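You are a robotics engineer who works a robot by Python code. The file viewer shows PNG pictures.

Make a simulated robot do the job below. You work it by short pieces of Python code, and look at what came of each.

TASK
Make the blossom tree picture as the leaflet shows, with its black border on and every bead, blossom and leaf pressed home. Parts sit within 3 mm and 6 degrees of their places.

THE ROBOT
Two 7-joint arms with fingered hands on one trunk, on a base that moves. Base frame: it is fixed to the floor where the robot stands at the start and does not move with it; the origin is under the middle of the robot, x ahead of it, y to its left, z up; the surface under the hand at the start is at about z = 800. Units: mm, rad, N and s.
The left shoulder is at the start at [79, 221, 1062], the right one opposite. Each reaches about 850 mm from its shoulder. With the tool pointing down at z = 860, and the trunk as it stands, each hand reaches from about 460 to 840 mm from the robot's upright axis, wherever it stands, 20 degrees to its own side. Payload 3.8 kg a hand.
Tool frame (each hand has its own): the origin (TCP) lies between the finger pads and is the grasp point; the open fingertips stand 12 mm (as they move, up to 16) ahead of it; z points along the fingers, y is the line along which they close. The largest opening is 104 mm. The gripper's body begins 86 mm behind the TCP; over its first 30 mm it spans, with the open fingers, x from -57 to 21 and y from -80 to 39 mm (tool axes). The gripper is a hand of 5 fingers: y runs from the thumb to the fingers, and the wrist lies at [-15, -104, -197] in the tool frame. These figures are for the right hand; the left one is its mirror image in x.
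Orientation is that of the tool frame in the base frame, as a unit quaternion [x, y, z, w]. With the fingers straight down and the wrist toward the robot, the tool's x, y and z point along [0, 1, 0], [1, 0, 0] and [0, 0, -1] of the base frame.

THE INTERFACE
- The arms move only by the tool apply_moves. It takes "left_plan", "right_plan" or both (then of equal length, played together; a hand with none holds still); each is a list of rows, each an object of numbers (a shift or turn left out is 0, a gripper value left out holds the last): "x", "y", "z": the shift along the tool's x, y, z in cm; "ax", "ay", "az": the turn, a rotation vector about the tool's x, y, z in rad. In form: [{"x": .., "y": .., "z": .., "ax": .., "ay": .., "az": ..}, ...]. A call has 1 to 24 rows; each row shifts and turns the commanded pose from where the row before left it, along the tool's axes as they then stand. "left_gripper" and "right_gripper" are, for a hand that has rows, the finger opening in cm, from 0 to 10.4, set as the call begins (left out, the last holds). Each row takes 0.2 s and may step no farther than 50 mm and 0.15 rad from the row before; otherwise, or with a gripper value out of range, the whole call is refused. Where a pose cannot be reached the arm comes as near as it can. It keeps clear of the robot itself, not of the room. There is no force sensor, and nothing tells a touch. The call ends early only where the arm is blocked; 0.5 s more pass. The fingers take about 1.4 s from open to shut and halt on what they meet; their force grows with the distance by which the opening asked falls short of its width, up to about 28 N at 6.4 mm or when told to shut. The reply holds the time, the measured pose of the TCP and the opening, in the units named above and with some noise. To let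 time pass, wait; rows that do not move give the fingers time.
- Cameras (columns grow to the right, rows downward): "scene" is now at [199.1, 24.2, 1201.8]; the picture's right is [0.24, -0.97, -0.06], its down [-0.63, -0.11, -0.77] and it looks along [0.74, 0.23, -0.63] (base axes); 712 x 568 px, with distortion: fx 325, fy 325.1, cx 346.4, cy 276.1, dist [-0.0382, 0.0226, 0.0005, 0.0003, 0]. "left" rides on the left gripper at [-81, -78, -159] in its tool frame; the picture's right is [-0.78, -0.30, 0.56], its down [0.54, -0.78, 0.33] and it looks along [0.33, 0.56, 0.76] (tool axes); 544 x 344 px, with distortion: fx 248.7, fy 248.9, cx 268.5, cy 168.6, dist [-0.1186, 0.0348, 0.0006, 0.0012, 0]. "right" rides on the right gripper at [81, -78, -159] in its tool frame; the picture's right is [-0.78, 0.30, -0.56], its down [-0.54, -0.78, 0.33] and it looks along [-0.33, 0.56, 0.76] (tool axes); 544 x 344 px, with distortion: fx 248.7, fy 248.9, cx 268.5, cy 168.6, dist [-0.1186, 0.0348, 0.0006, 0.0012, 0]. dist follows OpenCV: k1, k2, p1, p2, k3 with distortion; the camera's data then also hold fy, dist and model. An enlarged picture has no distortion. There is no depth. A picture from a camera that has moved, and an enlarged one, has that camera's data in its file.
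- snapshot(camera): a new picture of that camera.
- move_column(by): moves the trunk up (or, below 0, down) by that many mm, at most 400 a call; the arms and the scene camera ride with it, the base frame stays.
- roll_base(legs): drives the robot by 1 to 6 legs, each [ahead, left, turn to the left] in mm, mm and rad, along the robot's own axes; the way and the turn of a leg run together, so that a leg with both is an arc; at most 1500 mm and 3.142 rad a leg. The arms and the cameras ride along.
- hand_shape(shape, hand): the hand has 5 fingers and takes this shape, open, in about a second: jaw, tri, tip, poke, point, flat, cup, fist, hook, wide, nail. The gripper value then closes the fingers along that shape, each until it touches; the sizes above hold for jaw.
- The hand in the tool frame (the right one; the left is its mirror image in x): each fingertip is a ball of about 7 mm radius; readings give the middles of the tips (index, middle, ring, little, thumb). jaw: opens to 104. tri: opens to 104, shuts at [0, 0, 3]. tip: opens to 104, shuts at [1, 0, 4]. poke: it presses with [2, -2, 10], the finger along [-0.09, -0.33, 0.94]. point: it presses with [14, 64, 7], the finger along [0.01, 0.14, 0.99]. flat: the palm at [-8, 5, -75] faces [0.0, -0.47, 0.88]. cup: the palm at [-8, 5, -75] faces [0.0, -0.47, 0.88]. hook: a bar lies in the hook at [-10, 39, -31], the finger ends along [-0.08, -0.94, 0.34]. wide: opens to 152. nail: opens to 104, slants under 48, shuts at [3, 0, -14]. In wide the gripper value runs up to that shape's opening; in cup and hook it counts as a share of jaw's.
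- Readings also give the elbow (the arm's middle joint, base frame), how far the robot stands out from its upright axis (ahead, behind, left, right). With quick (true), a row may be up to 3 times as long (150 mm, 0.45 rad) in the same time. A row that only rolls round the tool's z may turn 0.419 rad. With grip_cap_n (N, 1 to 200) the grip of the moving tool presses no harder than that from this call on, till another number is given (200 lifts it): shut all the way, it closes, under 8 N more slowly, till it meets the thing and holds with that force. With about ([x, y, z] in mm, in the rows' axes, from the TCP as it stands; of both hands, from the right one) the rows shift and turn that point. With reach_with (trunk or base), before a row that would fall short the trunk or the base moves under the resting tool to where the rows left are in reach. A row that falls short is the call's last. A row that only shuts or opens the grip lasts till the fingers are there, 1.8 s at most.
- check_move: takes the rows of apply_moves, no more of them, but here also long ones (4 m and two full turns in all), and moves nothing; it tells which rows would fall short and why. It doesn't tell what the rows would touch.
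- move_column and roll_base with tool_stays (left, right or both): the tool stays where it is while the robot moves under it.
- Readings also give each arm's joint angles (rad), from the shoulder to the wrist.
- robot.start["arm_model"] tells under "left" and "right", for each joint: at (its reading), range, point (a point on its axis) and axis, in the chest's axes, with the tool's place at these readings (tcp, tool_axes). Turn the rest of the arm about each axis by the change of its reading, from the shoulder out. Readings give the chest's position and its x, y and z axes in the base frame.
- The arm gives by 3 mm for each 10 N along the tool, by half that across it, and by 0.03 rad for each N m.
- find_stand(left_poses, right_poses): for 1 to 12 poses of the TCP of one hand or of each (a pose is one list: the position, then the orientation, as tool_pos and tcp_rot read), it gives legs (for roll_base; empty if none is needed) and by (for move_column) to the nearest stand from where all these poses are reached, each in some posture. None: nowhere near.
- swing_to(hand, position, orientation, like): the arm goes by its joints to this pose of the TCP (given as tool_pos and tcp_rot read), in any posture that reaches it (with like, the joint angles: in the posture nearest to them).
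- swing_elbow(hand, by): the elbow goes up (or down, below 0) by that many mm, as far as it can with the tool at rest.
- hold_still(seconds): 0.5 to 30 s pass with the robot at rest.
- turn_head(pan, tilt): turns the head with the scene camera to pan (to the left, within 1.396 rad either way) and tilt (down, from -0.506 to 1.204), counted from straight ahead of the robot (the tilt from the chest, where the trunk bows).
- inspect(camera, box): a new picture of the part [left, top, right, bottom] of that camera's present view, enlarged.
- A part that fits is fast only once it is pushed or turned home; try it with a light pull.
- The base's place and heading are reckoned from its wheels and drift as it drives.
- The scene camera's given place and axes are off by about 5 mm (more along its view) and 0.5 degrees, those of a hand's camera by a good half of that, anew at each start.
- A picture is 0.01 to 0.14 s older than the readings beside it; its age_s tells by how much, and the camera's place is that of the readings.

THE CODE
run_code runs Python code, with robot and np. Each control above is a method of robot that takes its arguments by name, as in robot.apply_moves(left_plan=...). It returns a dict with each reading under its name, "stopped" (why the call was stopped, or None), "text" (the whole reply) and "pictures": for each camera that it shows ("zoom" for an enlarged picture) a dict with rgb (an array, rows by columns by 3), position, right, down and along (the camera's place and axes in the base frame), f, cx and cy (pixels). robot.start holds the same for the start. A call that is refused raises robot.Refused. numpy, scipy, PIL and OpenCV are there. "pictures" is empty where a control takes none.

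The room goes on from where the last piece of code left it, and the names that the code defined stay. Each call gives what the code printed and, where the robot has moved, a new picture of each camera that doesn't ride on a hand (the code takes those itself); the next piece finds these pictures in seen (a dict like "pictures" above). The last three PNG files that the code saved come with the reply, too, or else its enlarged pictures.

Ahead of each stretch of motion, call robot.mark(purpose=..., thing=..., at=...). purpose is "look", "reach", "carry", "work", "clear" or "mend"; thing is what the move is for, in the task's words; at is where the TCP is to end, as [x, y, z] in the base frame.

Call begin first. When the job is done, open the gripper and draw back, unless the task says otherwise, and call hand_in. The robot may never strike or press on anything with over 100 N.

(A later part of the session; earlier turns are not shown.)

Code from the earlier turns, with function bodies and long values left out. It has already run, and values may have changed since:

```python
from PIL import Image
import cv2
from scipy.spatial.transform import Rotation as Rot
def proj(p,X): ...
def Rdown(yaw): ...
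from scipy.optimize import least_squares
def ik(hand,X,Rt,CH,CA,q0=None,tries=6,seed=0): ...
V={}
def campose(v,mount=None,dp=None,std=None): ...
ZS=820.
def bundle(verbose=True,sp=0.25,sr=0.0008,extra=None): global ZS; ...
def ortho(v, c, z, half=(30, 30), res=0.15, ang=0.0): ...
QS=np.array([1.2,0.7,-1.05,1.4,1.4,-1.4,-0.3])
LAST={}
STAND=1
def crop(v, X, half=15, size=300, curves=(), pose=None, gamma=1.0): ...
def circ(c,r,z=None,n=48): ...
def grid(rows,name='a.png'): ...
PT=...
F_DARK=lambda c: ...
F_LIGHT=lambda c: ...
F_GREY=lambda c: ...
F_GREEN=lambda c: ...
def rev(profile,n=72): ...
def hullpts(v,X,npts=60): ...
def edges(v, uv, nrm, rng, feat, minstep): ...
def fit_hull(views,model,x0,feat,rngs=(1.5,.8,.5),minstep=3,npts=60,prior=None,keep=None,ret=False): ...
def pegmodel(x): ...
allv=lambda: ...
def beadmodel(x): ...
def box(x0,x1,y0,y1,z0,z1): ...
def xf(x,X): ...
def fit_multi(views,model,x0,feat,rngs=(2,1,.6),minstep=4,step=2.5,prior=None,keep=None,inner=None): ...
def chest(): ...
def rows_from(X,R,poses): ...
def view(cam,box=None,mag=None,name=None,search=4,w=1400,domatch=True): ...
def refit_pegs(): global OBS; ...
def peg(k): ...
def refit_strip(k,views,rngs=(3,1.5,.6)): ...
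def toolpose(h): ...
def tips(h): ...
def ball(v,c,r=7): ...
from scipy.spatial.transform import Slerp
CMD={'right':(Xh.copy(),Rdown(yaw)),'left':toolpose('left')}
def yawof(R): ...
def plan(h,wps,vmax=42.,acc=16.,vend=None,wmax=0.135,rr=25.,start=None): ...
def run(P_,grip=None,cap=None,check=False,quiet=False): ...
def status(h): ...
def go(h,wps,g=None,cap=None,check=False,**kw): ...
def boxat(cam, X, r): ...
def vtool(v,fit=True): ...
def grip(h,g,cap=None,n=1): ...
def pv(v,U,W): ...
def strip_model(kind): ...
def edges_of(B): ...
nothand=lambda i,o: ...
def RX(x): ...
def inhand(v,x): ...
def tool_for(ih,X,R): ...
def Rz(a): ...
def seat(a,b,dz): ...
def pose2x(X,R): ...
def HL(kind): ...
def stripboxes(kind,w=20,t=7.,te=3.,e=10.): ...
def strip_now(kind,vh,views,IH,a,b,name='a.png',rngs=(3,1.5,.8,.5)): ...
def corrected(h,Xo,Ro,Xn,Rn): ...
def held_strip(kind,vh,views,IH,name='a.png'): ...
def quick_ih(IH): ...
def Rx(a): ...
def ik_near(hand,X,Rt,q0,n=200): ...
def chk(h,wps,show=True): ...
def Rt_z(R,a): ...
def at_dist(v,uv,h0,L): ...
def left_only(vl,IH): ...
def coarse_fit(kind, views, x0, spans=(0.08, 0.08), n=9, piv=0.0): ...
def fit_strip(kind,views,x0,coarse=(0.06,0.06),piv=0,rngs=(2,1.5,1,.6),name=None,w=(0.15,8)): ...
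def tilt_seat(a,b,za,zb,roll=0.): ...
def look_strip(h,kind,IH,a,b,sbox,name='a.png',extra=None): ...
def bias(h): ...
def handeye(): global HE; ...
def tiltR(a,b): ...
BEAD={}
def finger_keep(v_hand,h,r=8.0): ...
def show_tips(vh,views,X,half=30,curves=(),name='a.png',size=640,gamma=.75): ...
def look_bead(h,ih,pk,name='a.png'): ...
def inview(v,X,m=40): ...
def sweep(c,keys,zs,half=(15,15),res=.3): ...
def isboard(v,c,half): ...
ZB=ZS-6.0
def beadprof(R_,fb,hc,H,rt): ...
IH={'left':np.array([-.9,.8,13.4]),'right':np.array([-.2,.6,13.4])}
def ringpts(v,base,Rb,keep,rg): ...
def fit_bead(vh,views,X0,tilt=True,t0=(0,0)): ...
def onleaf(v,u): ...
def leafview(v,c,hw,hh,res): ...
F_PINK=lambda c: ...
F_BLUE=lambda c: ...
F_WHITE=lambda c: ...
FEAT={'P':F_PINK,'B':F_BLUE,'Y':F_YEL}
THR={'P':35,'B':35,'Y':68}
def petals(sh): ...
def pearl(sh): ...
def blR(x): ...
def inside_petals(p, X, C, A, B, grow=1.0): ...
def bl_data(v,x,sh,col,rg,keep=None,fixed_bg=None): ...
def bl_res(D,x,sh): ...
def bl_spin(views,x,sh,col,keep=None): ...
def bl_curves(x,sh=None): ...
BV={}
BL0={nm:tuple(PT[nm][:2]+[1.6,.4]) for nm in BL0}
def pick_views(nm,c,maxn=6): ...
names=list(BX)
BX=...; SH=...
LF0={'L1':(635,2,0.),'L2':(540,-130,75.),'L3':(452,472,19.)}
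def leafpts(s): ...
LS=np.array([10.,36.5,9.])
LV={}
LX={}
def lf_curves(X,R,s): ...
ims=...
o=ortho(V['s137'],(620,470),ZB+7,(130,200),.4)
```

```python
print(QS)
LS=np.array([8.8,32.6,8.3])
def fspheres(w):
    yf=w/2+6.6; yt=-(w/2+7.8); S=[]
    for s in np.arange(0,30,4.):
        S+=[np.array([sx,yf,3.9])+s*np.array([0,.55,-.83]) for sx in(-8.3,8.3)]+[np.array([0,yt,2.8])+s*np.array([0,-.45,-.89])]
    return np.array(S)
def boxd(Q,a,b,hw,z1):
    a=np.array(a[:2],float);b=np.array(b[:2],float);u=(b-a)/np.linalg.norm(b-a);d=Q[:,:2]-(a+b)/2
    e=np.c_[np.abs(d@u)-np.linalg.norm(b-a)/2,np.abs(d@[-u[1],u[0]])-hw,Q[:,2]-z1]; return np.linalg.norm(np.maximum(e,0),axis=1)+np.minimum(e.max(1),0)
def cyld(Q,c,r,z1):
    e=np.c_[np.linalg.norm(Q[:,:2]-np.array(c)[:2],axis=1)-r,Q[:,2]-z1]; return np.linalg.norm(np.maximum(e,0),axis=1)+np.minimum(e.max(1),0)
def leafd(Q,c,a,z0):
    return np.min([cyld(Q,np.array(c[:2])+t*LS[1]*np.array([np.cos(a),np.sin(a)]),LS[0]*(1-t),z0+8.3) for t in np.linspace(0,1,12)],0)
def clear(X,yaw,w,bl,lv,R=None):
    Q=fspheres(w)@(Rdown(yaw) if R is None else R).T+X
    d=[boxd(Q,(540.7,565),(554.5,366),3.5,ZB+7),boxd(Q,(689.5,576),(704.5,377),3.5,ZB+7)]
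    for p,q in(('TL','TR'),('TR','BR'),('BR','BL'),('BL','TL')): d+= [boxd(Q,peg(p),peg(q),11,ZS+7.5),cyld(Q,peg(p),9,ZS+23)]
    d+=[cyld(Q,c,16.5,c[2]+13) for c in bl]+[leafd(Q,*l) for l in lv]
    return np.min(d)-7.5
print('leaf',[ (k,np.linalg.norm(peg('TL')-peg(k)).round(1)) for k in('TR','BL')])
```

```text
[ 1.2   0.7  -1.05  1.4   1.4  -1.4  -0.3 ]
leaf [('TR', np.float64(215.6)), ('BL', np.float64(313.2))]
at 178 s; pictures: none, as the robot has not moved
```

```python
CH,CA=chest(); print(CH,CA)
ys=np.arange(-20,161,10)
REACH={}
def reach(h,X):
    out=[]
    for y in ys:
        yaw=np.radians(y if h=='right' else -y); m=min(ik(h,np.r_[X[:2],z],Rdown(yaw),CH,CA,q0=QS,tries=1)[0] for z in (828,)); out.append(m)
    return np.array(out)
print('         ',' '.join('%4d'%y for y in ys))
for h,items in (('left',['P1','P2','P3','Y3','B3']+list('abdefg')),('right',['Y1','Y2','B1','B2']+list('bcefjkhil'))):
    for it in items:
        X=BX[it][:3] if it in BX else peg(it); REACH[h,it]=reach(h,X); print('%5s %3s'%(h,it),' '.join('%4.0f'%(m*100) for m in REACH[h,it]))
print({k:peg(k).round(1).tolist() for k in 'abcdefghijkl'})
```

```text
[  90.1  164.1 1072.9] [[ 0.97 -0.07  0.24]
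 [ 0.07  1.    0.02]
 [-0.24 -0.    0.97]]
           -20  -10    0   10   20   30   40   50   60   70   80   90  100  110  120  130  140  150  160
 left  P1   42   42   44   47   52   58   65   72   79   70   61   52   44   35   27   20   14    8    4
 left  P2   66   68   70   73   78   85   89   82   73   64   55   46   36   26   15    5  -20  -41  -53
 left  P3   53   55   59   64   70   78   86   78   68   58   48   39   30   22   14    7    1   -8  -15
 left  Y3   25   27   31   36   42   49   56   64   72   70   57   47   39   31   24   17   12    7    4
 left  B3   78   81   83   83   81   71   51  -10  -34  -55  -76  -96 -116 -135 -153 -168 -181 -187 -191
 left   a   63   68   72   74   75   74   71   65   57   -2  -28  -49  -68  -87 -105 -120 -134 -146 -155
 left   b   55   60   64   67   68   68   66   62   55   39  -20  -41  -61  -80  -98 -114 -128 -141 -151
 left   d   58   66   74   81   87   90   90   87   81   73   64   53   -2  -24  -45  -61  -76  -88  -99
 left   e   55   63   70   78   84   85   84   82   78   73   66   58   40  -15  -38  -55  -70  -84  -95
 left   f   53   58   63   66   68   69   68   66   61   55   45   -5  -29  -47  -64  -80  -94 -107 -118
 left   g   51   59   67   71   73   77   82   88   84   78   70   61   52   42   32   22   11   -6  -22
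right  Y1   23   21   21   23   26   30   36   42   49   57   65   67   59   50   43   35   28   22   17
right  Y2   60   60   61   65   69   75   83   86   77   68   58   49   39   30   21   12    4   -8  -26
right  B1   35   34   36   39   43   49   55   63   71   76   66   57   48   40   32   24   18   12    7
right  B2   73   81   88   92   93   90   85   72   46  -16  -40  -60  -78  -94 -106 -117 -149 -157 -162
right   b   40   47   53   57   60   61   61   58   54   45   -6  -31  -52  -72  -91 -109 -125 -139 -152
right   c   58   66   73   77   79   79   78   75   70   63   41  -19  -40  -60  -78  -94 -109 -122 -133
right   e   49   56   64   70   73   75   76   75   72   68   63   56   44   -9  -26  -43  -65  -84  -97
right   f   52   59   67   75   80   82   82   80   77   72   66   57   28  -20  -37  -54  -70  -94 -107
right   j   41   47   53   61   63   63   66   70   76   83   82   76   68   60   51   42   32   23   14
right   k   44   50   58   65   66   68   71   76   83   85   79   71   63   54   45   35   25   16    6
right   h   44   50   57   65   72   80   83   83   82   79   75   70   64   56   45   32  -17  -32  -46
right   i   47   53   61   69   76   83   88   90   88   84   78   70   60   50   38   -6  -27  -41  -54
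right   l   39   44   49   47   46   47   50   54   59   66   74   77   70   62   54   46   37   29   22
{'a': [758.6, 264.8, 817.6], 'b': [749.4, 222.8, 817.6], 'c': [755.8, 150.0, 817.6], 'd': [703.9, 268.6, 817.6], 'e': [694.2, 223.7, 817.6], 'f': [716.2, 182.1, 817.6], 'g': [637.7, 279.8, 817.6], 'h': [642.2, 233.9, 817.6], 'i': [667.8, 186.6, 817.6], 'j': [600.2, 187.5, 817.6], 'k': [628.8, 141.5, 817.6], 'l': [569.1, 161.2, 817.6]}
at 178 s; pictures: none, as the robot has not moved
```

```python
yy=np.arange(-20,161,5.)
sg={'left':-1,'right':1}
def rch(h,it): return np.interp(yy,ys,REACH[h,it])
LVS=[(LX[k][:2],LX[k][2],ZB) for k in LX]
print('         ',' '.join('%3d'%y for y in yy[::2]))
CP={};CQ={}
for h,items in (('left',['P1','P2','P3','Y3','B3']),('right',['Y1','Y2','B1','B2'])):
    for it in items:
        CP[it]=np.array([clear(BX[it][:3]+[0,0,12.8],np.radians(sg[h]*y),37,[BX[k][:3] for k in BX if k!=it],LVS) for y in yy])
        print('%5s %3s'%(h,it),' '.join('%3.0f'%c if r>.2 else '  .' for c,r in zip(CP[it][::2],rch(h,it)[::2])))
PG=list('abcdefgjk')
for h,items in (('left','abdefg'),('right','bcefjk')):
    for it in items:
        CQ[h,it,None]=np.array([clear(peg(it)+[0,0,12.8],np.radians(sg[h]*y),35,[],[]) for y in yy])
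        for o in PG:
            if o!=it: CQ[h,it,o]=np.array([cyld(fspheres(35)@Rdown(np.radians(sg[h]*y)).T+peg(it)+[0,0,12.8],peg(o),16.5,ZS+13).min()-7.5 for y in yy])
        al=np.min([CQ[h,it,o] for o in PG+[None] if o!=it],0)
        print('%5s %3s'%(h,it),' '.join('%3.0f'%c if r>.2 else '  .' for c,r in zip(CQ[h,it,None][::2],rch(h,it)[::2])))
        print('  all    ',' '.join('%3.0f'%c if r>.2 else '  .' for c,r in zip(al[::2],rch(h,it)[::2])))
print(CQ['left','a',None][14:22].round(1),yy[14:22])
```

```text
-20 -10   0  10  20  30  40  50  60  70  80  90 100 110 120 130 140 150 160
 left  P1  -4  -4  -4  -4  -4  -4  -3   0   4   8   9   5   1  -2  -5  -6   .   .   .
 left  P2  14  12  10  10  12  16  20  25  30  34  39  39  34  29   .   .   .   .   .
 left  P3   1   0   0   1   2   4   7  11  15  20  20  16  12   8   .   .   .   .   .
 left  Y3   2   2   3   2   2   3   5   7  10  14  18  22  22  19  15   .   .   .   .
 left  B3  33  38  41  37  32  27  22   .   .   .   .   .   .   .   .   .   .   .   .
right  Y1  29  34  39  40  41  40  41  41  37  33  31  28  25  23  23  25  28  32   .
right  Y2  10   9  10  12  15  20  25  30  35  39  37  32  28  23  18   .   .   .   .
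right  B1   6   3   3   4   5   7  10  13  17  22  25  22  20  20  15  11   .   .   .
right  B2  88  83  81  79  80  81  85  89  94   .   .   .   .   .   .   .   .   .   .
 left   a  -6  -6  -6  -6  -6  -6  -5  -3  -0   .   .   .   .   .   .   .   .   .   .
  all      -6  -6  -6  -6  -6  -6  -5  -3  -3   .   .   .   .   .   .   .   .   .   .
 left   b   3   4   4   3   4   5   6   9  12  15   .   .   .   .   .   .   .   .   .
  all       3   4   3   3   4   5   6   9   5   1   .   .   .   .   .   .   .   .   .
 left   d  18  22  26  26  22  18  14  11   9   8   7   7   .   .   .   .   .   .   .
  all       2   1   2   2   1   2   5   4  -0  -4  -5  -5   .   .   .   .   .   .   .
 left   e  50  50  50  50  51  53  56  52  49  47  46  46  47   .   .   .   .   .   .
  all       2   2   3   2   1  -3  -5  -5  -3  -4  -5  -4  -5   .   .   .   .   .   .
 left   f  34  34  34  34  34  36  33  30  29  28  28   .   .   .   .   .   .   .   .
  all       1   5   3  -0  -2  -2   0  -3  -4  -3  -1   .   .   .   .   .   .   .   .
 left   g   2   6  10  10   6   2  -1  -3  -5  -5  -5  -5  -5  -5  -4  -1   .   .   .
  all       2   6  10  10   6   2  -1  -3  -5  -5  -5  -5  -5  -5  -4  -1   .   .   .
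right   b   4   3   4   4   3   4   5   6   9  12   .   .   .   .   .   .   .   .   .
  all       4   3   3   4   3  -0  -4  -7  -8  -8   .   .   .   .   .   .   .   .   .
right   c   3   3   3   3   3   3   4   6   4   1   0   .   .   .   .   .   .   .   .
  all       2   3   3   3   3   3   4   6   4   1   0   .   .   .   .   .   .   .   .
right   e  51  50  50  50  50  51  52  48  45  43  43  43  43   .   .   .   .   .   .
  all       1   2   3   2   2   2  -2  -5  -6  -5  -4  -5  -5   .   .   .   .   .   .
right   f  34  34  34  34  34  35  36  39  36  33  31  31  31   .   .   .   .   .   .
  all      -2  -0   3   5   1  -0  -0   1  -0  -1  -1  -4  -5   .   .   .   .   .   .
right   j  54  59  63  63  64  61  56  52  49  46  44  43  43  44  46  49  53  57   .
  all       5   9  14  18  23  27  31  28  24  19  14  10   6   3   2   3   5   8   .
right   k   8  11  15  19  18  14  10   7   4   2   1   0   0   1   3   5   8   .   .
  all       8  11  15  19  18  14  10   7   4   2   1   0   0   1   2   1   1   .   .
[-2.9 -1.6 -0.1  1.5  3.3  5.1  7.1  9.2] [50. 55. 60. 65. 70. 75. 80. 85.]
at 178 s; pictures: none, as the robot has not moved
```

```python
import itertools
XL,RL=CMD['left']
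for y in (-65,-70,-75): print(y,end=' '); chk('left',[(XL+[0,0,50],RL),(np.r_[BX['P2'][:2],870],Rdown(np.radians(-80))),(peg('a')+[0,0,50],Rdown(np.radians(y))),(peg('a')+[0,0,10],Rdown(np.radians(y)))])
best=[]
for yl,yr in (('b','e'),('e','b')):
    HS={'a':'left','f':'left','g':'left','d':'left',yl:'left',yr:'right','c':'right','j':'right','k':'right'}
    for perm in itertools.permutations('bcdef'):
        done=['a']; tot=[]; 
        for it in perm:
            h=HS[it]; c=np.min([CQ[h,it,o] for o in done+[None]],0); c=np.where((rch(h,it)>.4)&(yy>=15)&(yy<=90),c,-9)
            s=np.minimum(c,6)+yy*0.01; i=s.argmax(); tot.append((it,h[0],int(yy[i]),float(round(c[i],1)))); done.append(it)
        alt=sum(a[1]!=b[1] for a,b in zip([('a','l')]+tot,tot))
        best.append((min(t[3] for t in tot)+.02*np.mean([t[2] for t in tot])+.2*alt,tot))
best.sort(key=lambda t:-t[0])
for b in best[:10]: print(round(b[0],2),b[1])
```

```text
-65 OK
-70 OK
-75 left hand would fall short: row 3, 4 (row 3: the arm is stretched; short by 14.0 mm and 0.0 rad; the last pose is in reach with the trunk moved by -150.0 mm; with reach_w
7.54 [('f', 'l', 80, 28.3), ('c', 'r', 50, 5.5), ('b', 'l', 55, 7.7), ('e', 'r', 80, 6.6), ('d', 'l', 45, 6.4)]
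7.54 [('f', 'l', 80, 28.3), ('e', 'r', 80, 6.6), ('b', 'l', 55, 7.7), ('c', 'r', 50, 5.5), ('d', 'l', 45, 6.4)]
7.54 [('f', 'l', 80, 28.3), ('e', 'r', 80, 6.6), ('d', 'l', 45, 6.4), ('c', 'r', 50, 5.5), ('b', 'l', 55, 7.7)]
7.48 [('f', 'l', 80, 28.3), ('c', 'r', 50, 5.5), ('d', 'l', 90, 6.7), ('e', 'r', 20, 6.5), ('b', 'l', 55, 7.7)]
7.36 [('b', 'l', 55, 7.7), ('e', 'r', 90, 29.2), ('f', 'l', 25, 6.2), ('c', 'r', 50, 5.5), ('d', 'l', 45, 6.4)]
7.36 [('e', 'r', 90, 33.5), ('b', 'l', 55, 7.7), ('f', 'l', 25, 6.2), ('c', 'r', 50, 5.5), ('d', 'l', 45, 6.4)]
7.36 [('e', 'r', 90, 33.5), ('d', 'l', 45, 6.4), ('f', 'l', 25, 6.2), ('c', 'r', 50, 5.5), ('b', 'l', 55, 7.7)]
7.36 [('e', 'r', 90, 33.5), ('f', 'l', 25, 6.2), ('b', 'l', 55, 7.7), ('c', 'r', 50, 5.5), ('d', 'l', 45, 6.4)]
7.36 [('e', 'r', 90, 33.5), ('f', 'l', 25, 6.2), ('c', 'r', 50, 5.5), ('b', 'l', 55, 7.7), ('d', 'l', 45, 6.4)]
7.36 [('e', 'r', 90, 33.5), ('f', 'l', 25, 6.2), ('c', 'r', 50, 5.5), ('d', 'l', 45, 6.4), ('b', 'l', 55, 7.7)]
at 180 s; pictures: scene
```

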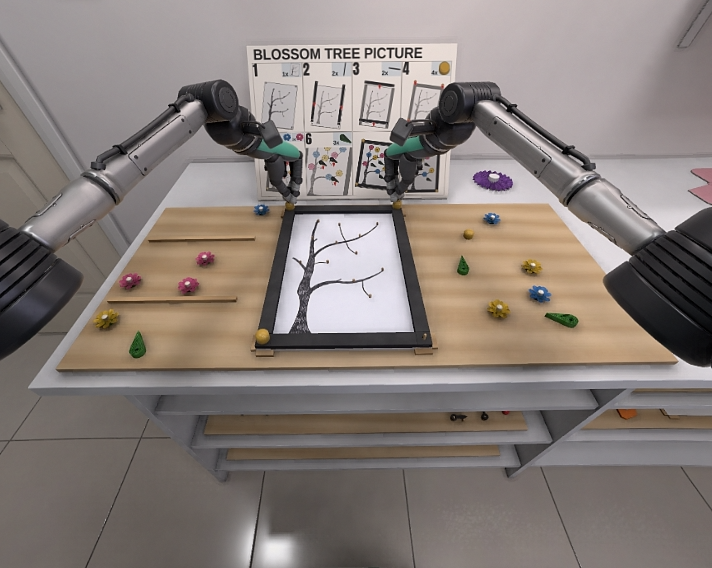

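```python
XL,RL=CMD['left']; XR,RR=CMD['right']
B_=BEAD['beadB']; RRa=Rdown(np.radians(50)); gr=B_+[0,0,11.8]-RRa@[-.3,.5,0]
RLd=Rdown(np.radians(-88.9)); gl=BX['P2'][:3]+[0,0,12.3]
robot.mark(purpose='reach',thing='last bead (right hand) and first pink blossom (left hand)',at=gr.tolist())
pl=plan('left',[(np.r_[XL[:2],882],RL),(np.r_[gl[:2],872],RLd),(gl,RLd)],acc=17,vend=6,rr=22)
pr=plan('right',[(np.r_[XR[:2],880],RR),(np.r_[gr[:2],870],RRa),(gr,RRa)],vmax=30,acc=17,vend=6,rr=22)
print(len(pl),len(pr))
run({'left':pl,'right':pr},{'left':40,'right':27},check=True)
vl=view('left',[160,0,480,300],mag=4); vr=view('right',[64,0,384,300],mag=4); vs=view('scene',[170,150,490,350]); bundle(False)
for v,B in ((vl,BX['P2'][:3]),(vr,B_)):
    Xt,Rt=vtool(v); print(v['cam'],'in hand',Rt.T@(B-Xt))
grid([[crop(vl,BX['P2'][:3]+[0,0,9],38,500,bl_curves(BX['P2']),gamma=.8)[0],crop(vr,B_+[0,0,7],30,500,[circ(B_+[0,0,8.8],8.75)],gamma=.8)[0]],[crop(vs,peg(k)+[0,0,12],20,500,[circ(peg(k)+[0,0,7.5+8.8],8.75)],gamma=.7)[0] for k in('TL','TR')]],'a.png')
```

```text
12 10
t=183.2 left at [639.1 446.9 823.2] yaw -1.553 err [ 0.49  0.14 -0.84] [ 1.94  6.02 -1.2 ] w 38.1 tips [[-8.8, 27.2, 3.7], [9.2, 26.9, 3.4], [-0.1, -28.2, 3.4]] q [ 1.39  0.71 -0.9   1.08  1.74 -1.6  -1.33]
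t=183.2 right at [733.9 -20.7 823.2] yaw 0.867 err [ 0.22 -0.77 -0.34] [-6.32  0.17 -6.07] w 28.2 tips [[7.8, 20.6, 3.9], [-9.3, 20.1, 3.6], [0.9, -22.0, 3.4]] q [ 1.33  0.73 -0.88  1.26  1.39 -1.19 -0.47]
view l138 (1325, 1428, 3) matches 23
view r139 (1330, 1433, 3) matches 7
view s140 (1217, 1943, 3) matches 39
left in hand [-0.04  0.38 11.5 ]
right in hand [ 1.34  0.49 12.06]
at 183 s; pictures: scene, a.png
```

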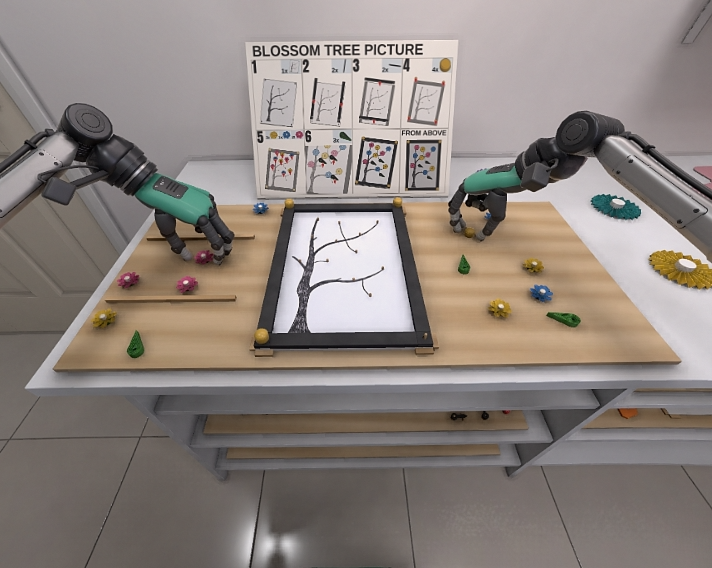

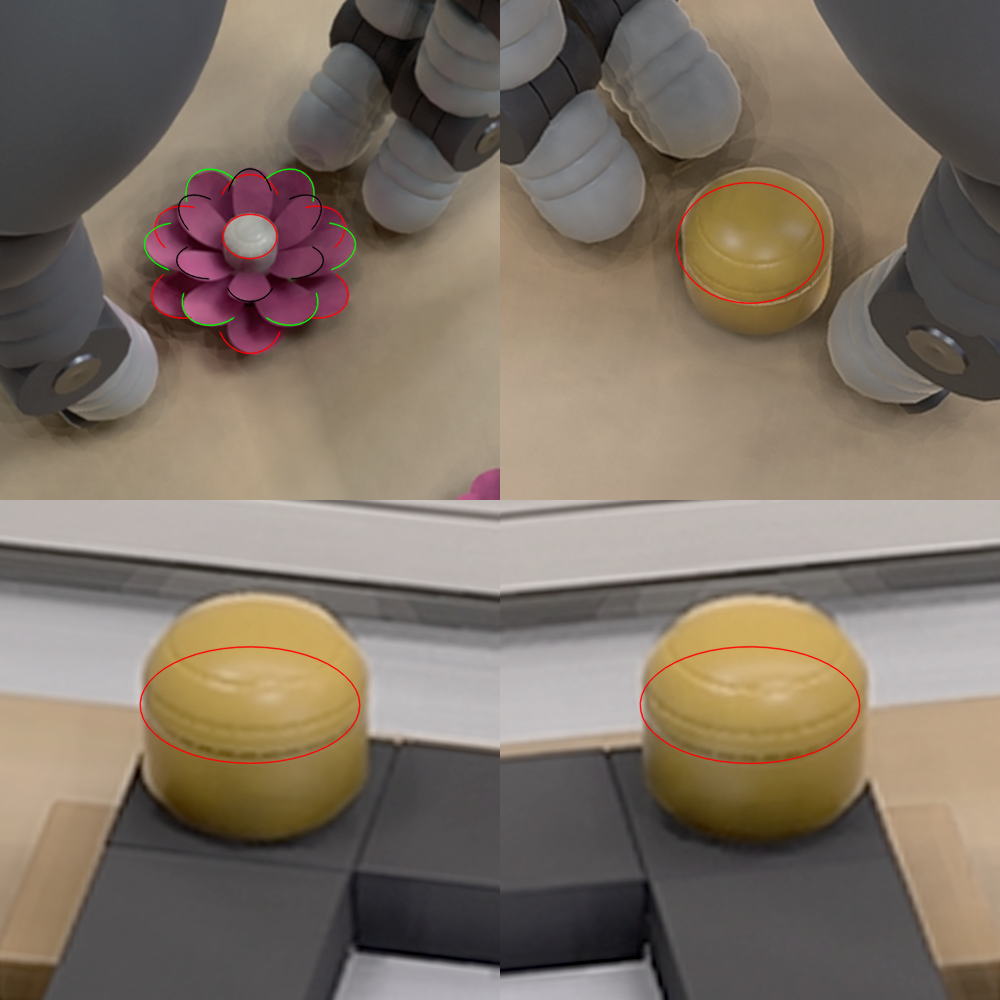

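```python
h='right'; X,R=CMD[h]
run({h:[(X+[0,0,.3],R)]*3},{h:12.})
X,R=CMD[h]; IH[h]=np.array([-.2,.6,12.3]); Rn=Rdown(np.radians(70)); tr=peg('BR')+[0,0,19.5]-Rn@IH[h]
robot.mark(purpose='carry',thing='last bead to the near right corner peg',at=tr.tolist())
go(h,[(np.r_[X[:2],870],R),(np.r_[tr[:2],872],Rn),(tr,Rn)],acc=14,vend=5,rr=18,check=True)
br,IH[h],vr,vs=look_bead(h,IH[h],'BR','a.png')
```

```text
t=185.1 right at [733.5 -20.6 823.5] yaw 0.867 err [-0.18 -0.67 -0.34] [-6.32  0.17 -6.07] w 13.6 tips [[9.1, 11.7, 3.9], [-9.2, 13.6, 2.3], [0.4, -14.7, 1.7]] q [ 1.33  0.73 -0.88  1.26  1.39 -1.19 -0.47]
t=187.8 right at [493.2  88.1 850.4] yaw 1.221 err [-0.21  0.92  1.01] [-3.24  4.63 -0.63] w 11.2 tips [[8.1, 11.4, 4.1], [-8.5, 12.8, 4.7], [-0.2, -13.7, 2.9]] q [ 1.12  1.05 -0.87  2.22  1.44 -1.19 -0.13]
view r141 (1330, 1433, 3) matches 21
view s142 (1167, 1074, 3) matches 30
bead-peg [-0.99  1.28 20.1 ] tilt [-0.024, 0.074] 0.091 [52, 44, 18, 17] in hand [ 0.4  -0.12 12.9 ] actual-cmd [-0.07  1.76  1.21]
at 188 s; pictures: scene, a.png
```

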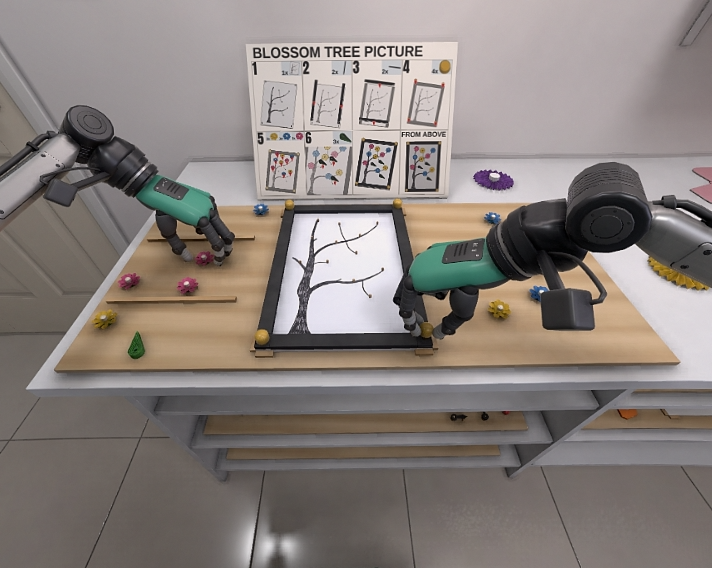

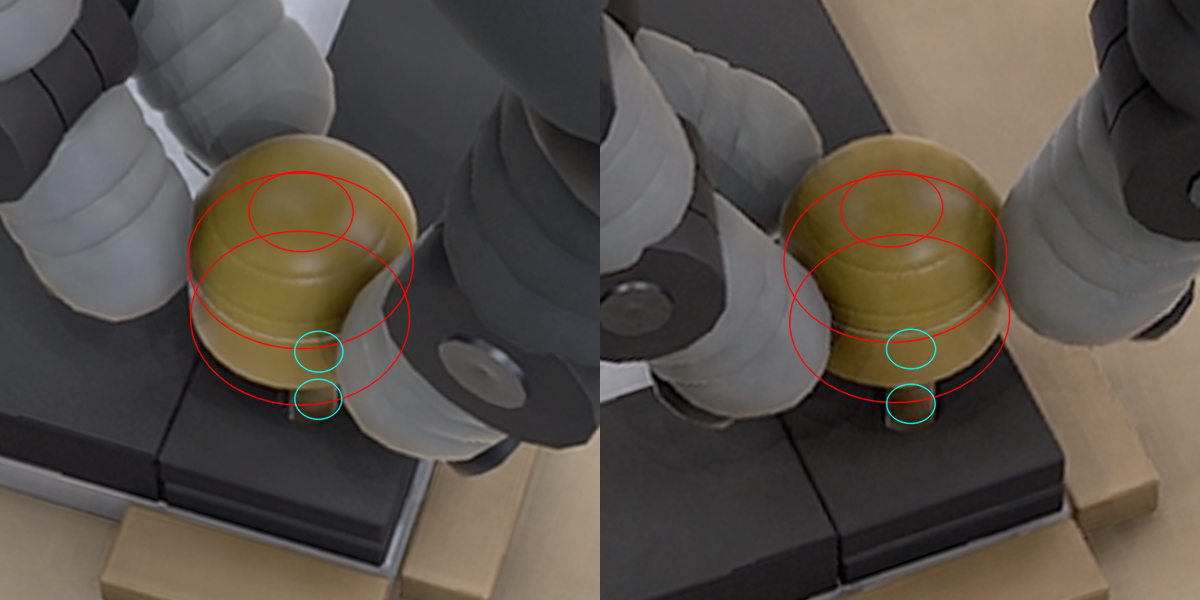

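```python
h='right'; X,R=CMD[h]; d=np.array([.8,-1.1,0])
robot.mark(purpose='carry',thing='last bead onto the near right corner peg',at=(X+d+[0,0,-14]).tolist())
run({h:[(X+d+[0,0,-z],R) for z in (1,2.5,5,8,11,14,14)]})
br,IH[h],vr,vs=look_bead(h,IH[h],'BR','a.png')
```

```text
t=189.7 right at [495.4  88.2 838. ] yaw 1.219 err [1.19 2.12 2.61] [ 1.04  5.91 -2.94] w 12.7 tips [[8.7, 10.6, 3.4], [-8.1, 11.5, 3.3], [0.7, -15.3, 2.8]] q [ 1.09  1.05 -0.88  2.21  1.41 -1.16 -0.14]
view r143 (1330, 1433, 3) matches 21
view s144 (1201, 1069, 3) matches 30
bead-peg [ 0.65 -0.27  6.47] tilt [0.01, 0.022] 0.097 [52, 32, 16, 17] in hand [-0.38  0.65 13.02] actual-cmd [-0.21  0.8   1.73]
at 190 s; pictures: scene, a.png
```

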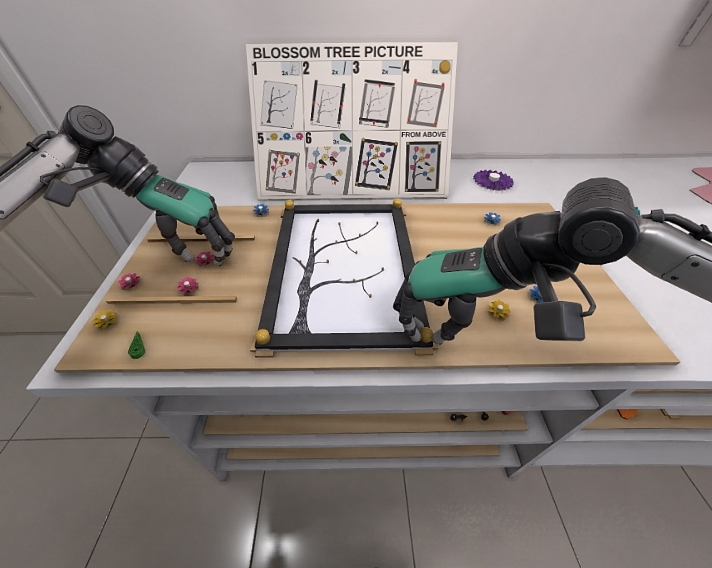

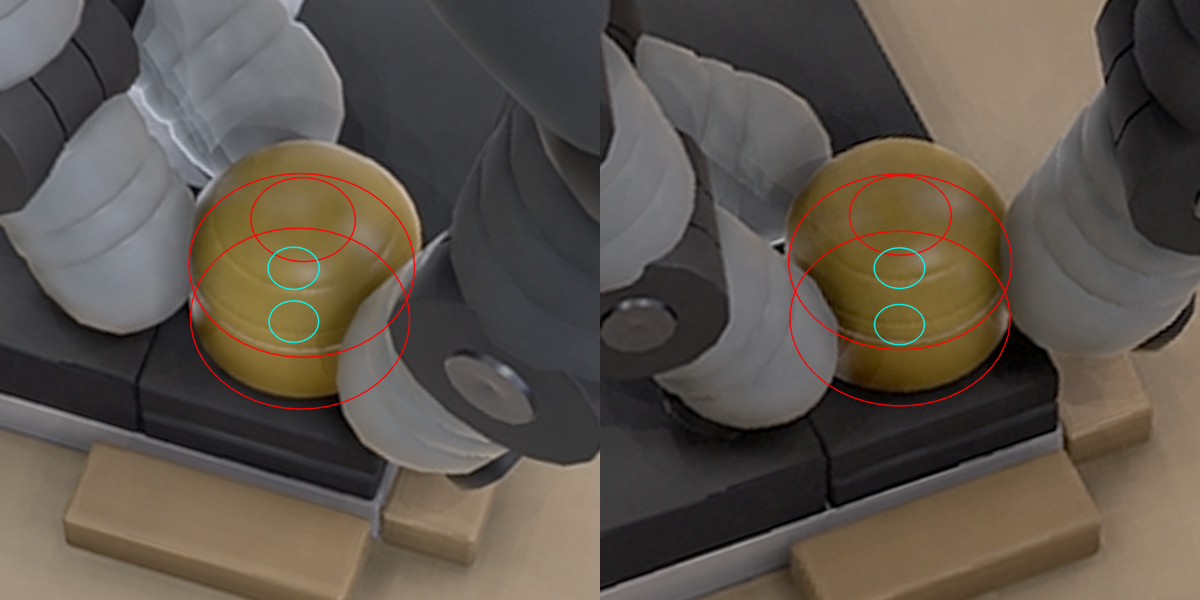

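```python
def press(h,Xp,ztouch,Rn,gopen,over=8.5,hover=5.):
    X,R=CMD[h]; Xh=np.r_[(Xp-Rn@[0,-.3,0])[:2],ztouch+hover]
    Rm=Slerp([0,1],Rot.from_matrix([R,Rn]))(.4).as_matrix()
    robot.mark(purpose='work',thing=THING,at=(Xh-[0,0,hover+over]).tolist())
    run({h:[(X+[0,0,1.5],R),(X+[0,0,2.5],R),(np.r_[X[:2]*.7+Xh[:2]*.3,X[2]*.4+Xh[2]*.6],Rm),(Xh,Rn)]},{h:gopen},quiet=True)
    n0=3 if gopen<26 else 4
    run({h:[(Xh,Rn)]*n0+[(Xh-[0,0,z],Rn) for z in np.r_[np.linspace(0,hover+over,5)[1:],hover+over]]},{h:0})
h='right'; THING='press the last bead home'
press(h,peg('BR'),ZS+32.2,CMD[h][1],21)
XR,RR=CMD['right']; XL,RL=CMD['left']
RRa=Rdown(np.radians(72.6)); gr=BX['Y2'][:3]+[0,0,12.5]
robot.mark(purpose='reach',thing='yellow blossom',at=gr.tolist())
pr=plan('right',[(np.r_[XR[:2],880],RR),(np.r_[gr[:2],872],RRa),(gr,RRa)],acc=17,vend=6,rr=22)
run({'right':pr,'left':[(XL+[0,0,.6],RL)]},{'right':40,'left':27},check=True)
vl=view('left',[160,0,480,300],mag=4); vs=view('scene',[170,170,560,360]); bundle(False)
show_tips(vl,[vl,vs],BX['P2'][:3]+[0,0,9],half=34,curves=bl_curves(BX['P2']))
```

```text
t=193.9 right at [494.8  87.6 849.6] yaw 1.219 err [ 0.85 -0.34  8.28] [ 1.27 -4.28 -2.59] w 0.1 tips [[8.9, 2.7, 4.2], [-8.7, -0.5, 2.6], [0.8, -1.0, 1.4]] q [ 1.11  1.05 -0.86  2.22  1.43 -1.18 -0.13]
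t=196.6 right at [ 650.3 -109.   824.8] yaw 1.264 err [-0.05 -0.47  0.56] [ 2.28  1.67 -3.59] w 39.8 tips [[9.7, 27.4, 5.2], [-9.1, 26.3, 4.1], [0.1, -28.3, 2.8]] q [ 1.18  1.   -0.75  1.39  1.73 -1.38 -0.98]
t=196.6 left at [639.6 446.4 823.8] yaw -1.553 err [ 0.99 -0.36 -0.84] [ 1.94  6.02 -1.2 ] w 29.3 tips [[-8.9, 19.9, 4.5], [8.8, 20.1, 4.3], [-1.0, -22.9, 2.6]] q [ 1.39  0.71 -0.9   1.08  1.74 -1.6  -1.33]
view l145 (1325, 1428, 3) matches 23
view s146 (1165, 2371, 3) matches 32
at 197 s; pictures: scene, a.png
```

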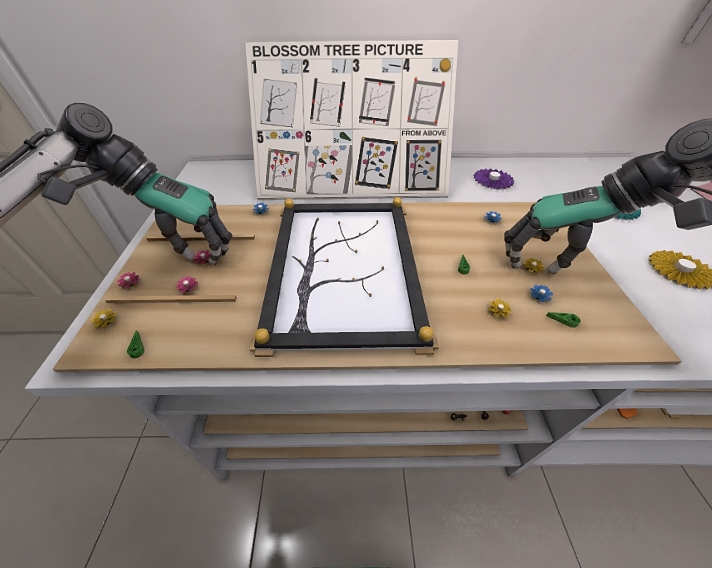

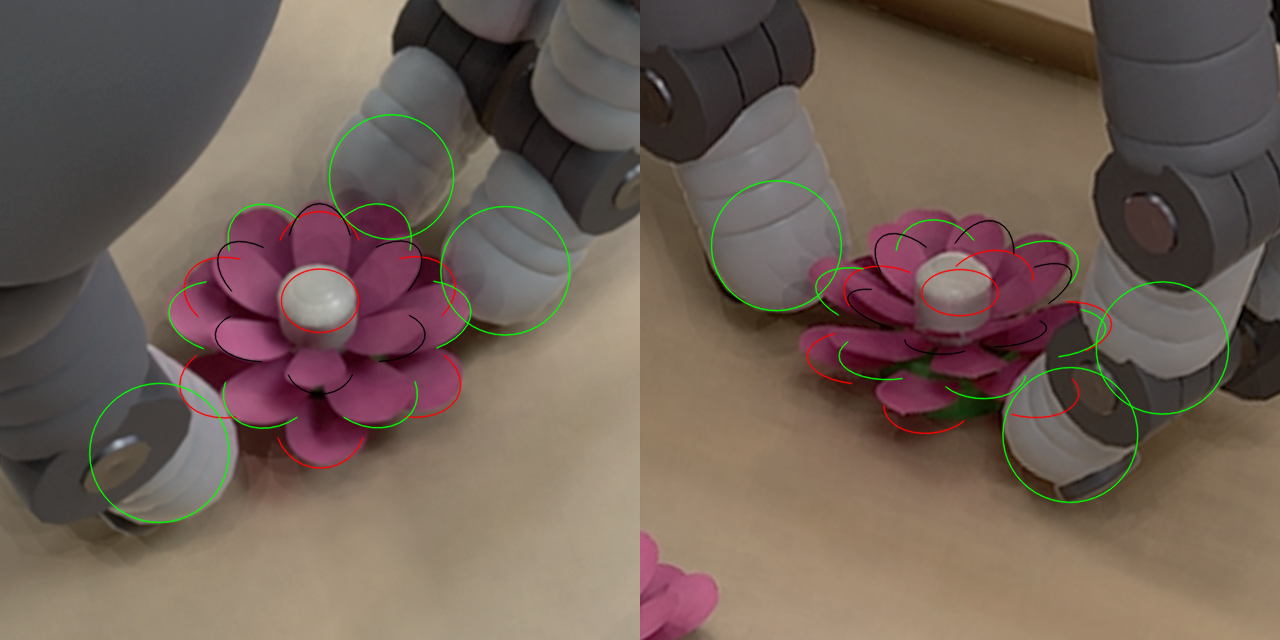

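```python
def fit_bl(vh,views,x0,col,rgs=(2.2,1.6,1.1,.7,.6),free=None,keep=None):
    x=np.array(x0,float); keep=keep or (finger_keep(vh,vh['cam'],r=7.6) if vh is not None else None)
    # pearl first (shift only)
    R=blR(x); c=np.array([0,0,10.])
    xy,e,n=fit_hull(views,lambda y:pearl(SH)@R.T+y,x[:3],F_WHITE,rngs=(3.5,2,1),keep=lambda v,X,n:((X-x[:3])@R[:,2]>11)&(keep(v,X,n) if keep else True),npts=40,prior=lambda y:(y-x[:3])*.15); x[:3]=xy
    x00=x.copy()
    for rg in rgs:
        D=[bl_data(v,x,SH,col,rg,keep) for v in views]
        s=least_squares(lambda q:np.r_[bl_res(D,q,SH),(q-x00)*[.03,.03,.03,.5,.5,.3]],x,loss='cauchy',f_scale=rg*.25); x=s.x
    return x,float(np.median(np.abs(s.fun))),[(len(d[3]),len(d[7])) for d in D]
x0=BX['P2'].copy(); x0[:3]+=[-1,.5,2.5]
x,e,n=fit_bl(vl,[vl,vs],x0,'P'); Xt,Rt=vtool(vl)
print(x[:3]-BX['P2'][:3],x[3:5].round(3).tolist(),np.degrees(x[5]-BX['P2'][5]),e,n,'in hand',Rt.T@(x[:3]-Xt))
tp=Xt+np.array(LAST['left_fingertips'])[[0,1,4]]@Rt.T; L=(tp-x[:3])@blR(x); print(np.c_[np.hypot(L[:,0],L[:,1]),np.degrees(np.arctan2(L[:,1],L[:,0]))%60,L[:,2]])
show_tips(vl,[vl,vs],x[:3]+[0,0,9],half=28,curves=bl_curves(x))
```

```text
[-1.12  0.72  1.5 ] [0.012, 0.063] 1.055948139312773 0.08494228559143903 [(67, 18), (68, 19)] in hand [-1.23 -0.4  10.83]
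[[21.76 50.93  6.11]
 [22.58 37.82  7.32]
 [22.59 13.12  7.97]]
at 197 s; pictures: a.png
```

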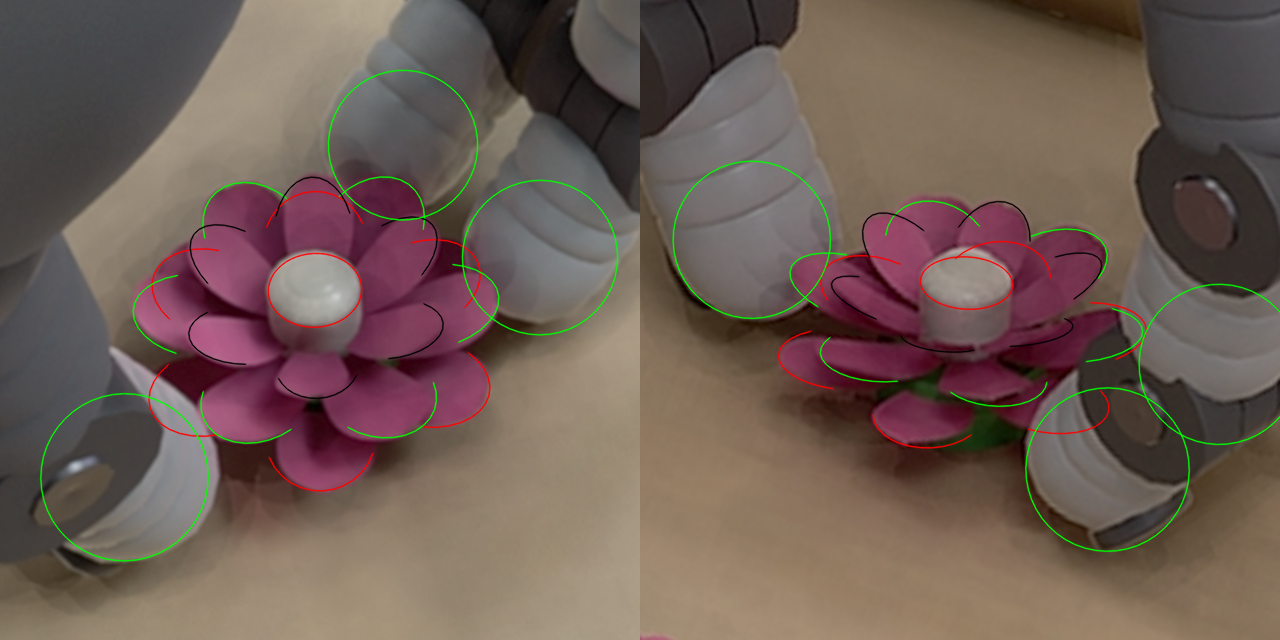

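```python
SPIN=np.radians(34.3)
def bl_inhand(v,x):
    Xt,Rt=vtool(v); return Rt.T@(x[:3]-Xt),Rt.T@blR(x)
def bl_from(X,R,ih):
    Rb=R@ih[1]; z=Rb[:,2]; rv=np.cross([0,0,1.],z); T=Rot.from_rotvec(rv).as_matrix(); S=T.T@Rb
    return np.r_[X+R@ih[0],rv[:2],np.arctan2(S[1,0],S[0,0])]
def wrap60(a): return (a+np.pi/6)%(np.pi/3)-np.pi/6
HB={}
def look_bl(h,col,pk,name='a.png',tiles=None):
    X,R=CMD[h]; vh=view(h,[160,0,480,300] if h=='left' else [64,0,384,300],mag=4)
    p=robot.snapshot(camera='scene')['pictures']['scene']; u=proj(p,X)
    vs=view('scene',[min(u[0]-30,270),min(u[1]-30,150),max(u[0]+30,420),max(u[1]+30,335)]); bundle(False)
    Xt,Rt=vtool(vh); x,e,n=fit_bl(vh,[vh,vs],bl_from(Xt,Rt,HB[h]),col); HB[h]=bl_inhand(vh,x)
    print('blossom-peg',x[:3]-peg(pk),'tilt',x[3:5].round(3).tolist(),'spin err %.1f'%np.degrees(wrap60(x[5]-SPIN)),round(e,3),n,'in hand',HB[h][0],'actual-cmd',Xt-X)
    cv=bl_curves(x)+[(circ(peg(pk)+[0,0,z],2),(0,255,255)) for z in(0,5)]
    grid([[crop(v,x[:3]+[0,0,7],32,640,cv,gamma=.75)[0] for v in (vh,vs)]],name)
    return x,vh,vs
h='left'; HB[h]=bl_inhand(vl,x); X,R=CMD[h]
Rn=Rdown(np.radians(-73)); tl=peg('f')+[0,0,10]-Rn@HB[h][0]
robot.mark(purpose='carry',thing='pink blossom to its peg',at=tl.tolist())
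go(h,[(np.r_[X[:2],866],R),(np.r_[tl[:2],866],Rn),(tl,Rn)],acc=14,vend=5,rr=18,check=True)
xb,vh,vs=look_bl(h,'P','f')
```

```text
t=199.5 left at [716.8 180.1 837.5] yaw -1.278 err [-0.74 -1.93 -0.95] [ 4.25 -1.39 -3.58] w 25.2 tips [[-8.7, 18.9, 4.2], [8.9, 19.5, 3.4], [-1.0, -22.9, 2.6]] q [ 1.57  0.13 -1.07  0.8   1.51 -1.26 -0.82]
view l147 (1325, 1428, 3) matches 3
view s148 (1120, 906, 3) matches 28
blossom-peg [-0.35 -0.61  8.14] tilt [-0.002, -0.024] spin err -1.8 0.091 [(74, 18), (64, 18)] in hand [-0.37 -0.83 11.26] actual-cmd [-1.04 -1.36 -1.44]
at 200 s; pictures: scene, a.png
```

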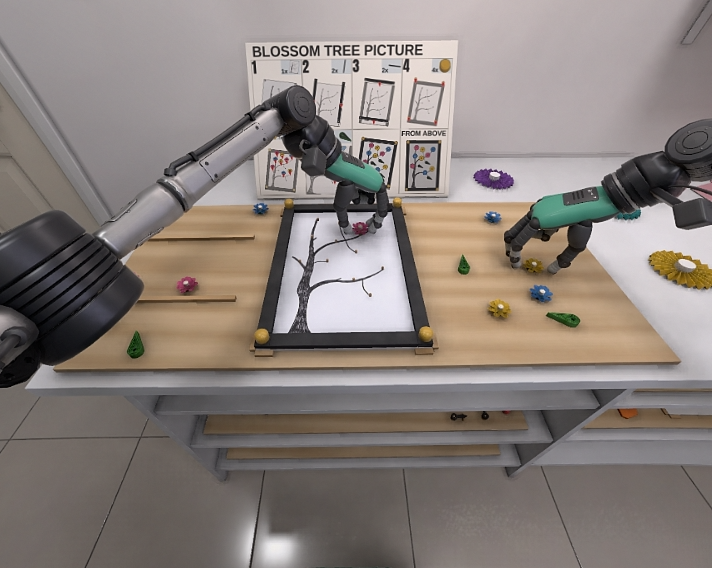

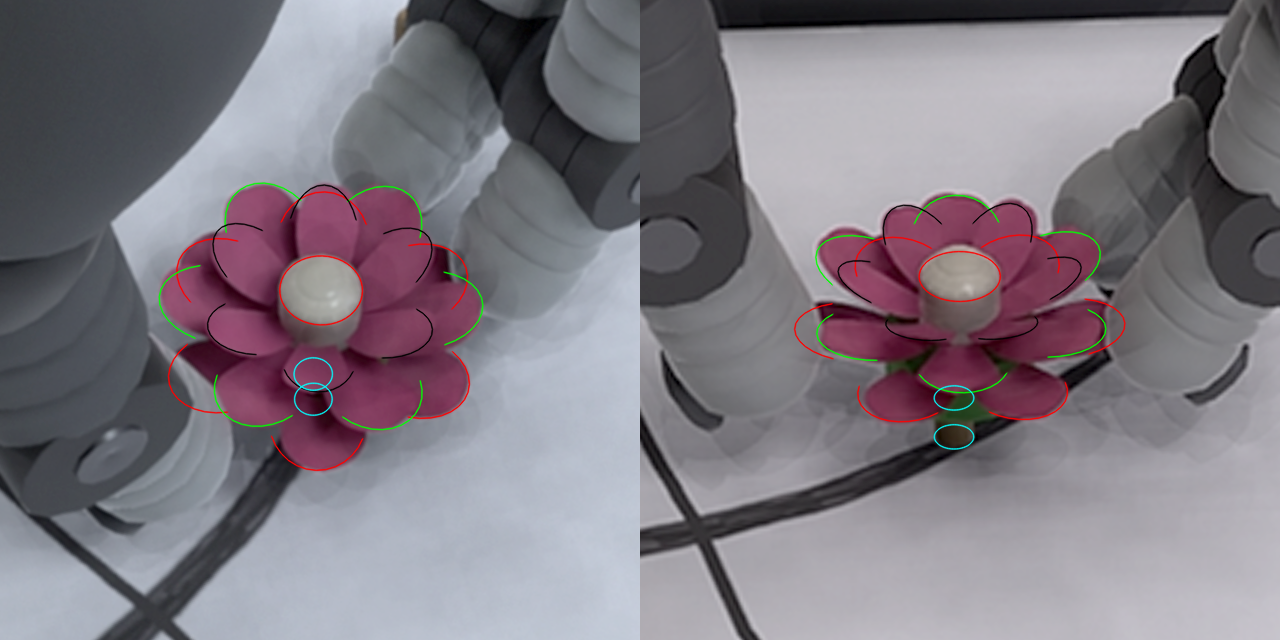

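```python
def lower_bl(h,x,pk,over=1.5,gain=.85,tiltgain=.7):
    dsp=-wrap60(x[5]-SPIN); dsp=dsp if abs(dsp)>.02 else 0.
    tl_=x[3:5]*tiltgain*(np.linalg.norm(x[3:5])>.035); dR=Rz(dsp)@tiltR(*(-tl_))
    tgt=x[:3].copy(); tgt[:2]+=gain*(peg(pk)-x[:3])[:2]
    X1,R1=corrected(h,x[:3],np.eye(3),tgt,dR); dz=x[2]-ZS
    zs=[max(0,dz-8.)]+list(np.linspace(max(0,dz-8.),dz+over,5)[1:])+[dz+over]
    if np.linalg.norm((tgt-x[:3])[:2])>1.2 or tl_.any() or abs(dsp)>.06: zs=[zs[0]*.6]+zs
    robot.mark(purpose='carry',thing=THING,at=(X1-[0,0,dz+over]).tolist())
    run({h:[(X1-[0,0,z],R1) for z in zs]})
THING='pink blossom onto its peg'; lower_bl('left',xb,'f')
xb,vh,vs=look_bl('left','P','f')
```

```text
t=200.9 left at [718.6 182.1 830.1] yaw -1.247 err [ 0.78 -0.5   1.29] [ 4.27 -1.32 -4.22] w 23.5 tips [[-8.7, 18.9, 4.2], [9.1, 18.8, 4.6], [-0.8, -22.3, 4.3]] q [ 1.55  0.13 -1.07  0.81  1.5  -1.23 -0.79]
view l149 (1325, 1428, 3) matches 1
view s150 (1120, 906, 3) matches 29
blossom-peg [ 0.48 -0.09 -0.02] tilt [-0.014, 0.014] spin err -0.2 0.106 [(74, 19), (67, 18)] in hand [-0.84 -0.62 11.47] actual-cmd [-0.04 -1.05  0.25]
at 201 s; pictures: scene, a.png
```

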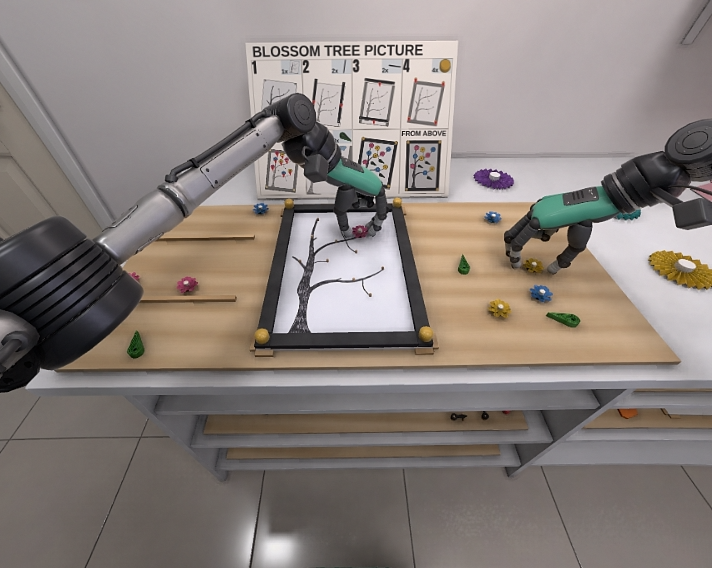

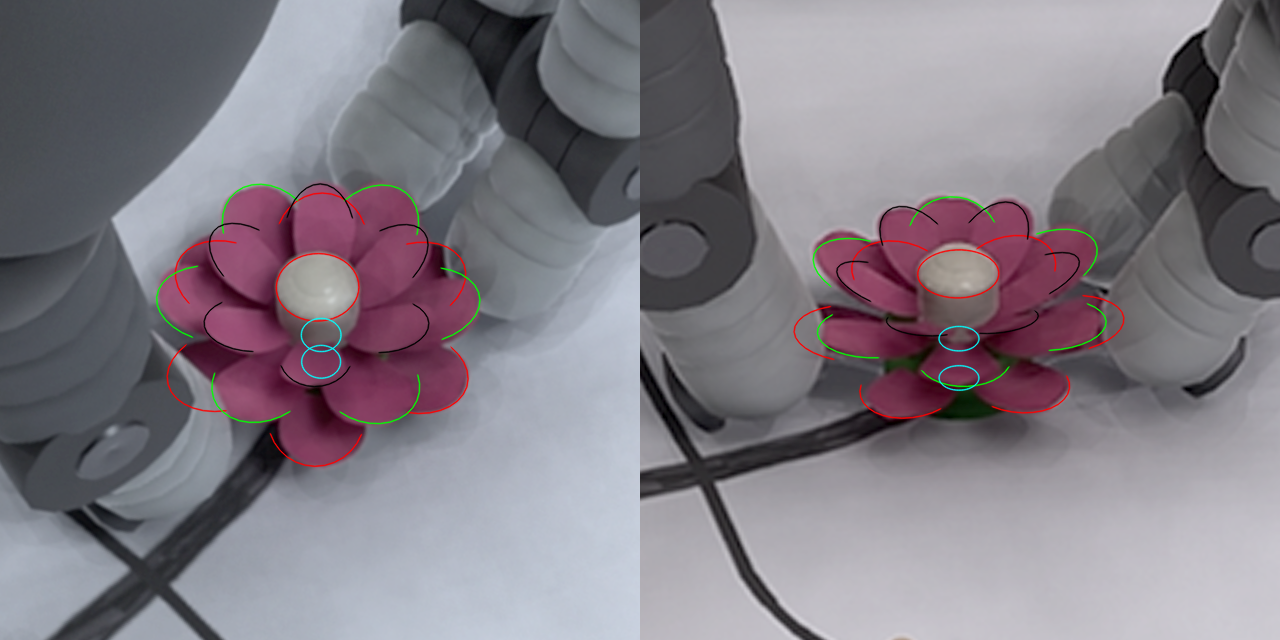

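```python
h='left'; X,R=CMD[h]
robot.mark(purpose='work',thing='light pull on the pink blossom to try its hold',at=(X+[0,0,3]).tolist())
run({h:[(X+[0,0,1.5],R),(X+[0,0,3],R),(X+[0,0,3],R)]})
xb,vh,vs=look_bl('left','P','f')
```

```text
t=201.6 left at [718.2 181.4 831. ] yaw -1.247 err [ 0.38 -1.2  -0.81] [ 4.27 -1.32 -4.22] w 23.2 tips [[-8.7, 18.9, 4.2], [9.1, 18.8, 4.6], [-0.5, -22.4, 4.3]] q [ 1.55  0.13 -1.07  0.81  1.5  -1.23 -0.79]
view l151 (1325, 1428, 3) matches 3
view s152 (1120, 906, 3) matches 30
blossom-peg [-0.03  0.03  0.98] tilt [-0.015, 0.091] spin err -0.3 0.099 [(73, 19), (68, 19)] in hand [-1.45 -0.88 11.82] actual-cmd [ 0.1  -0.98 -1.39]
at 202 s; pictures: scene, a.png
```

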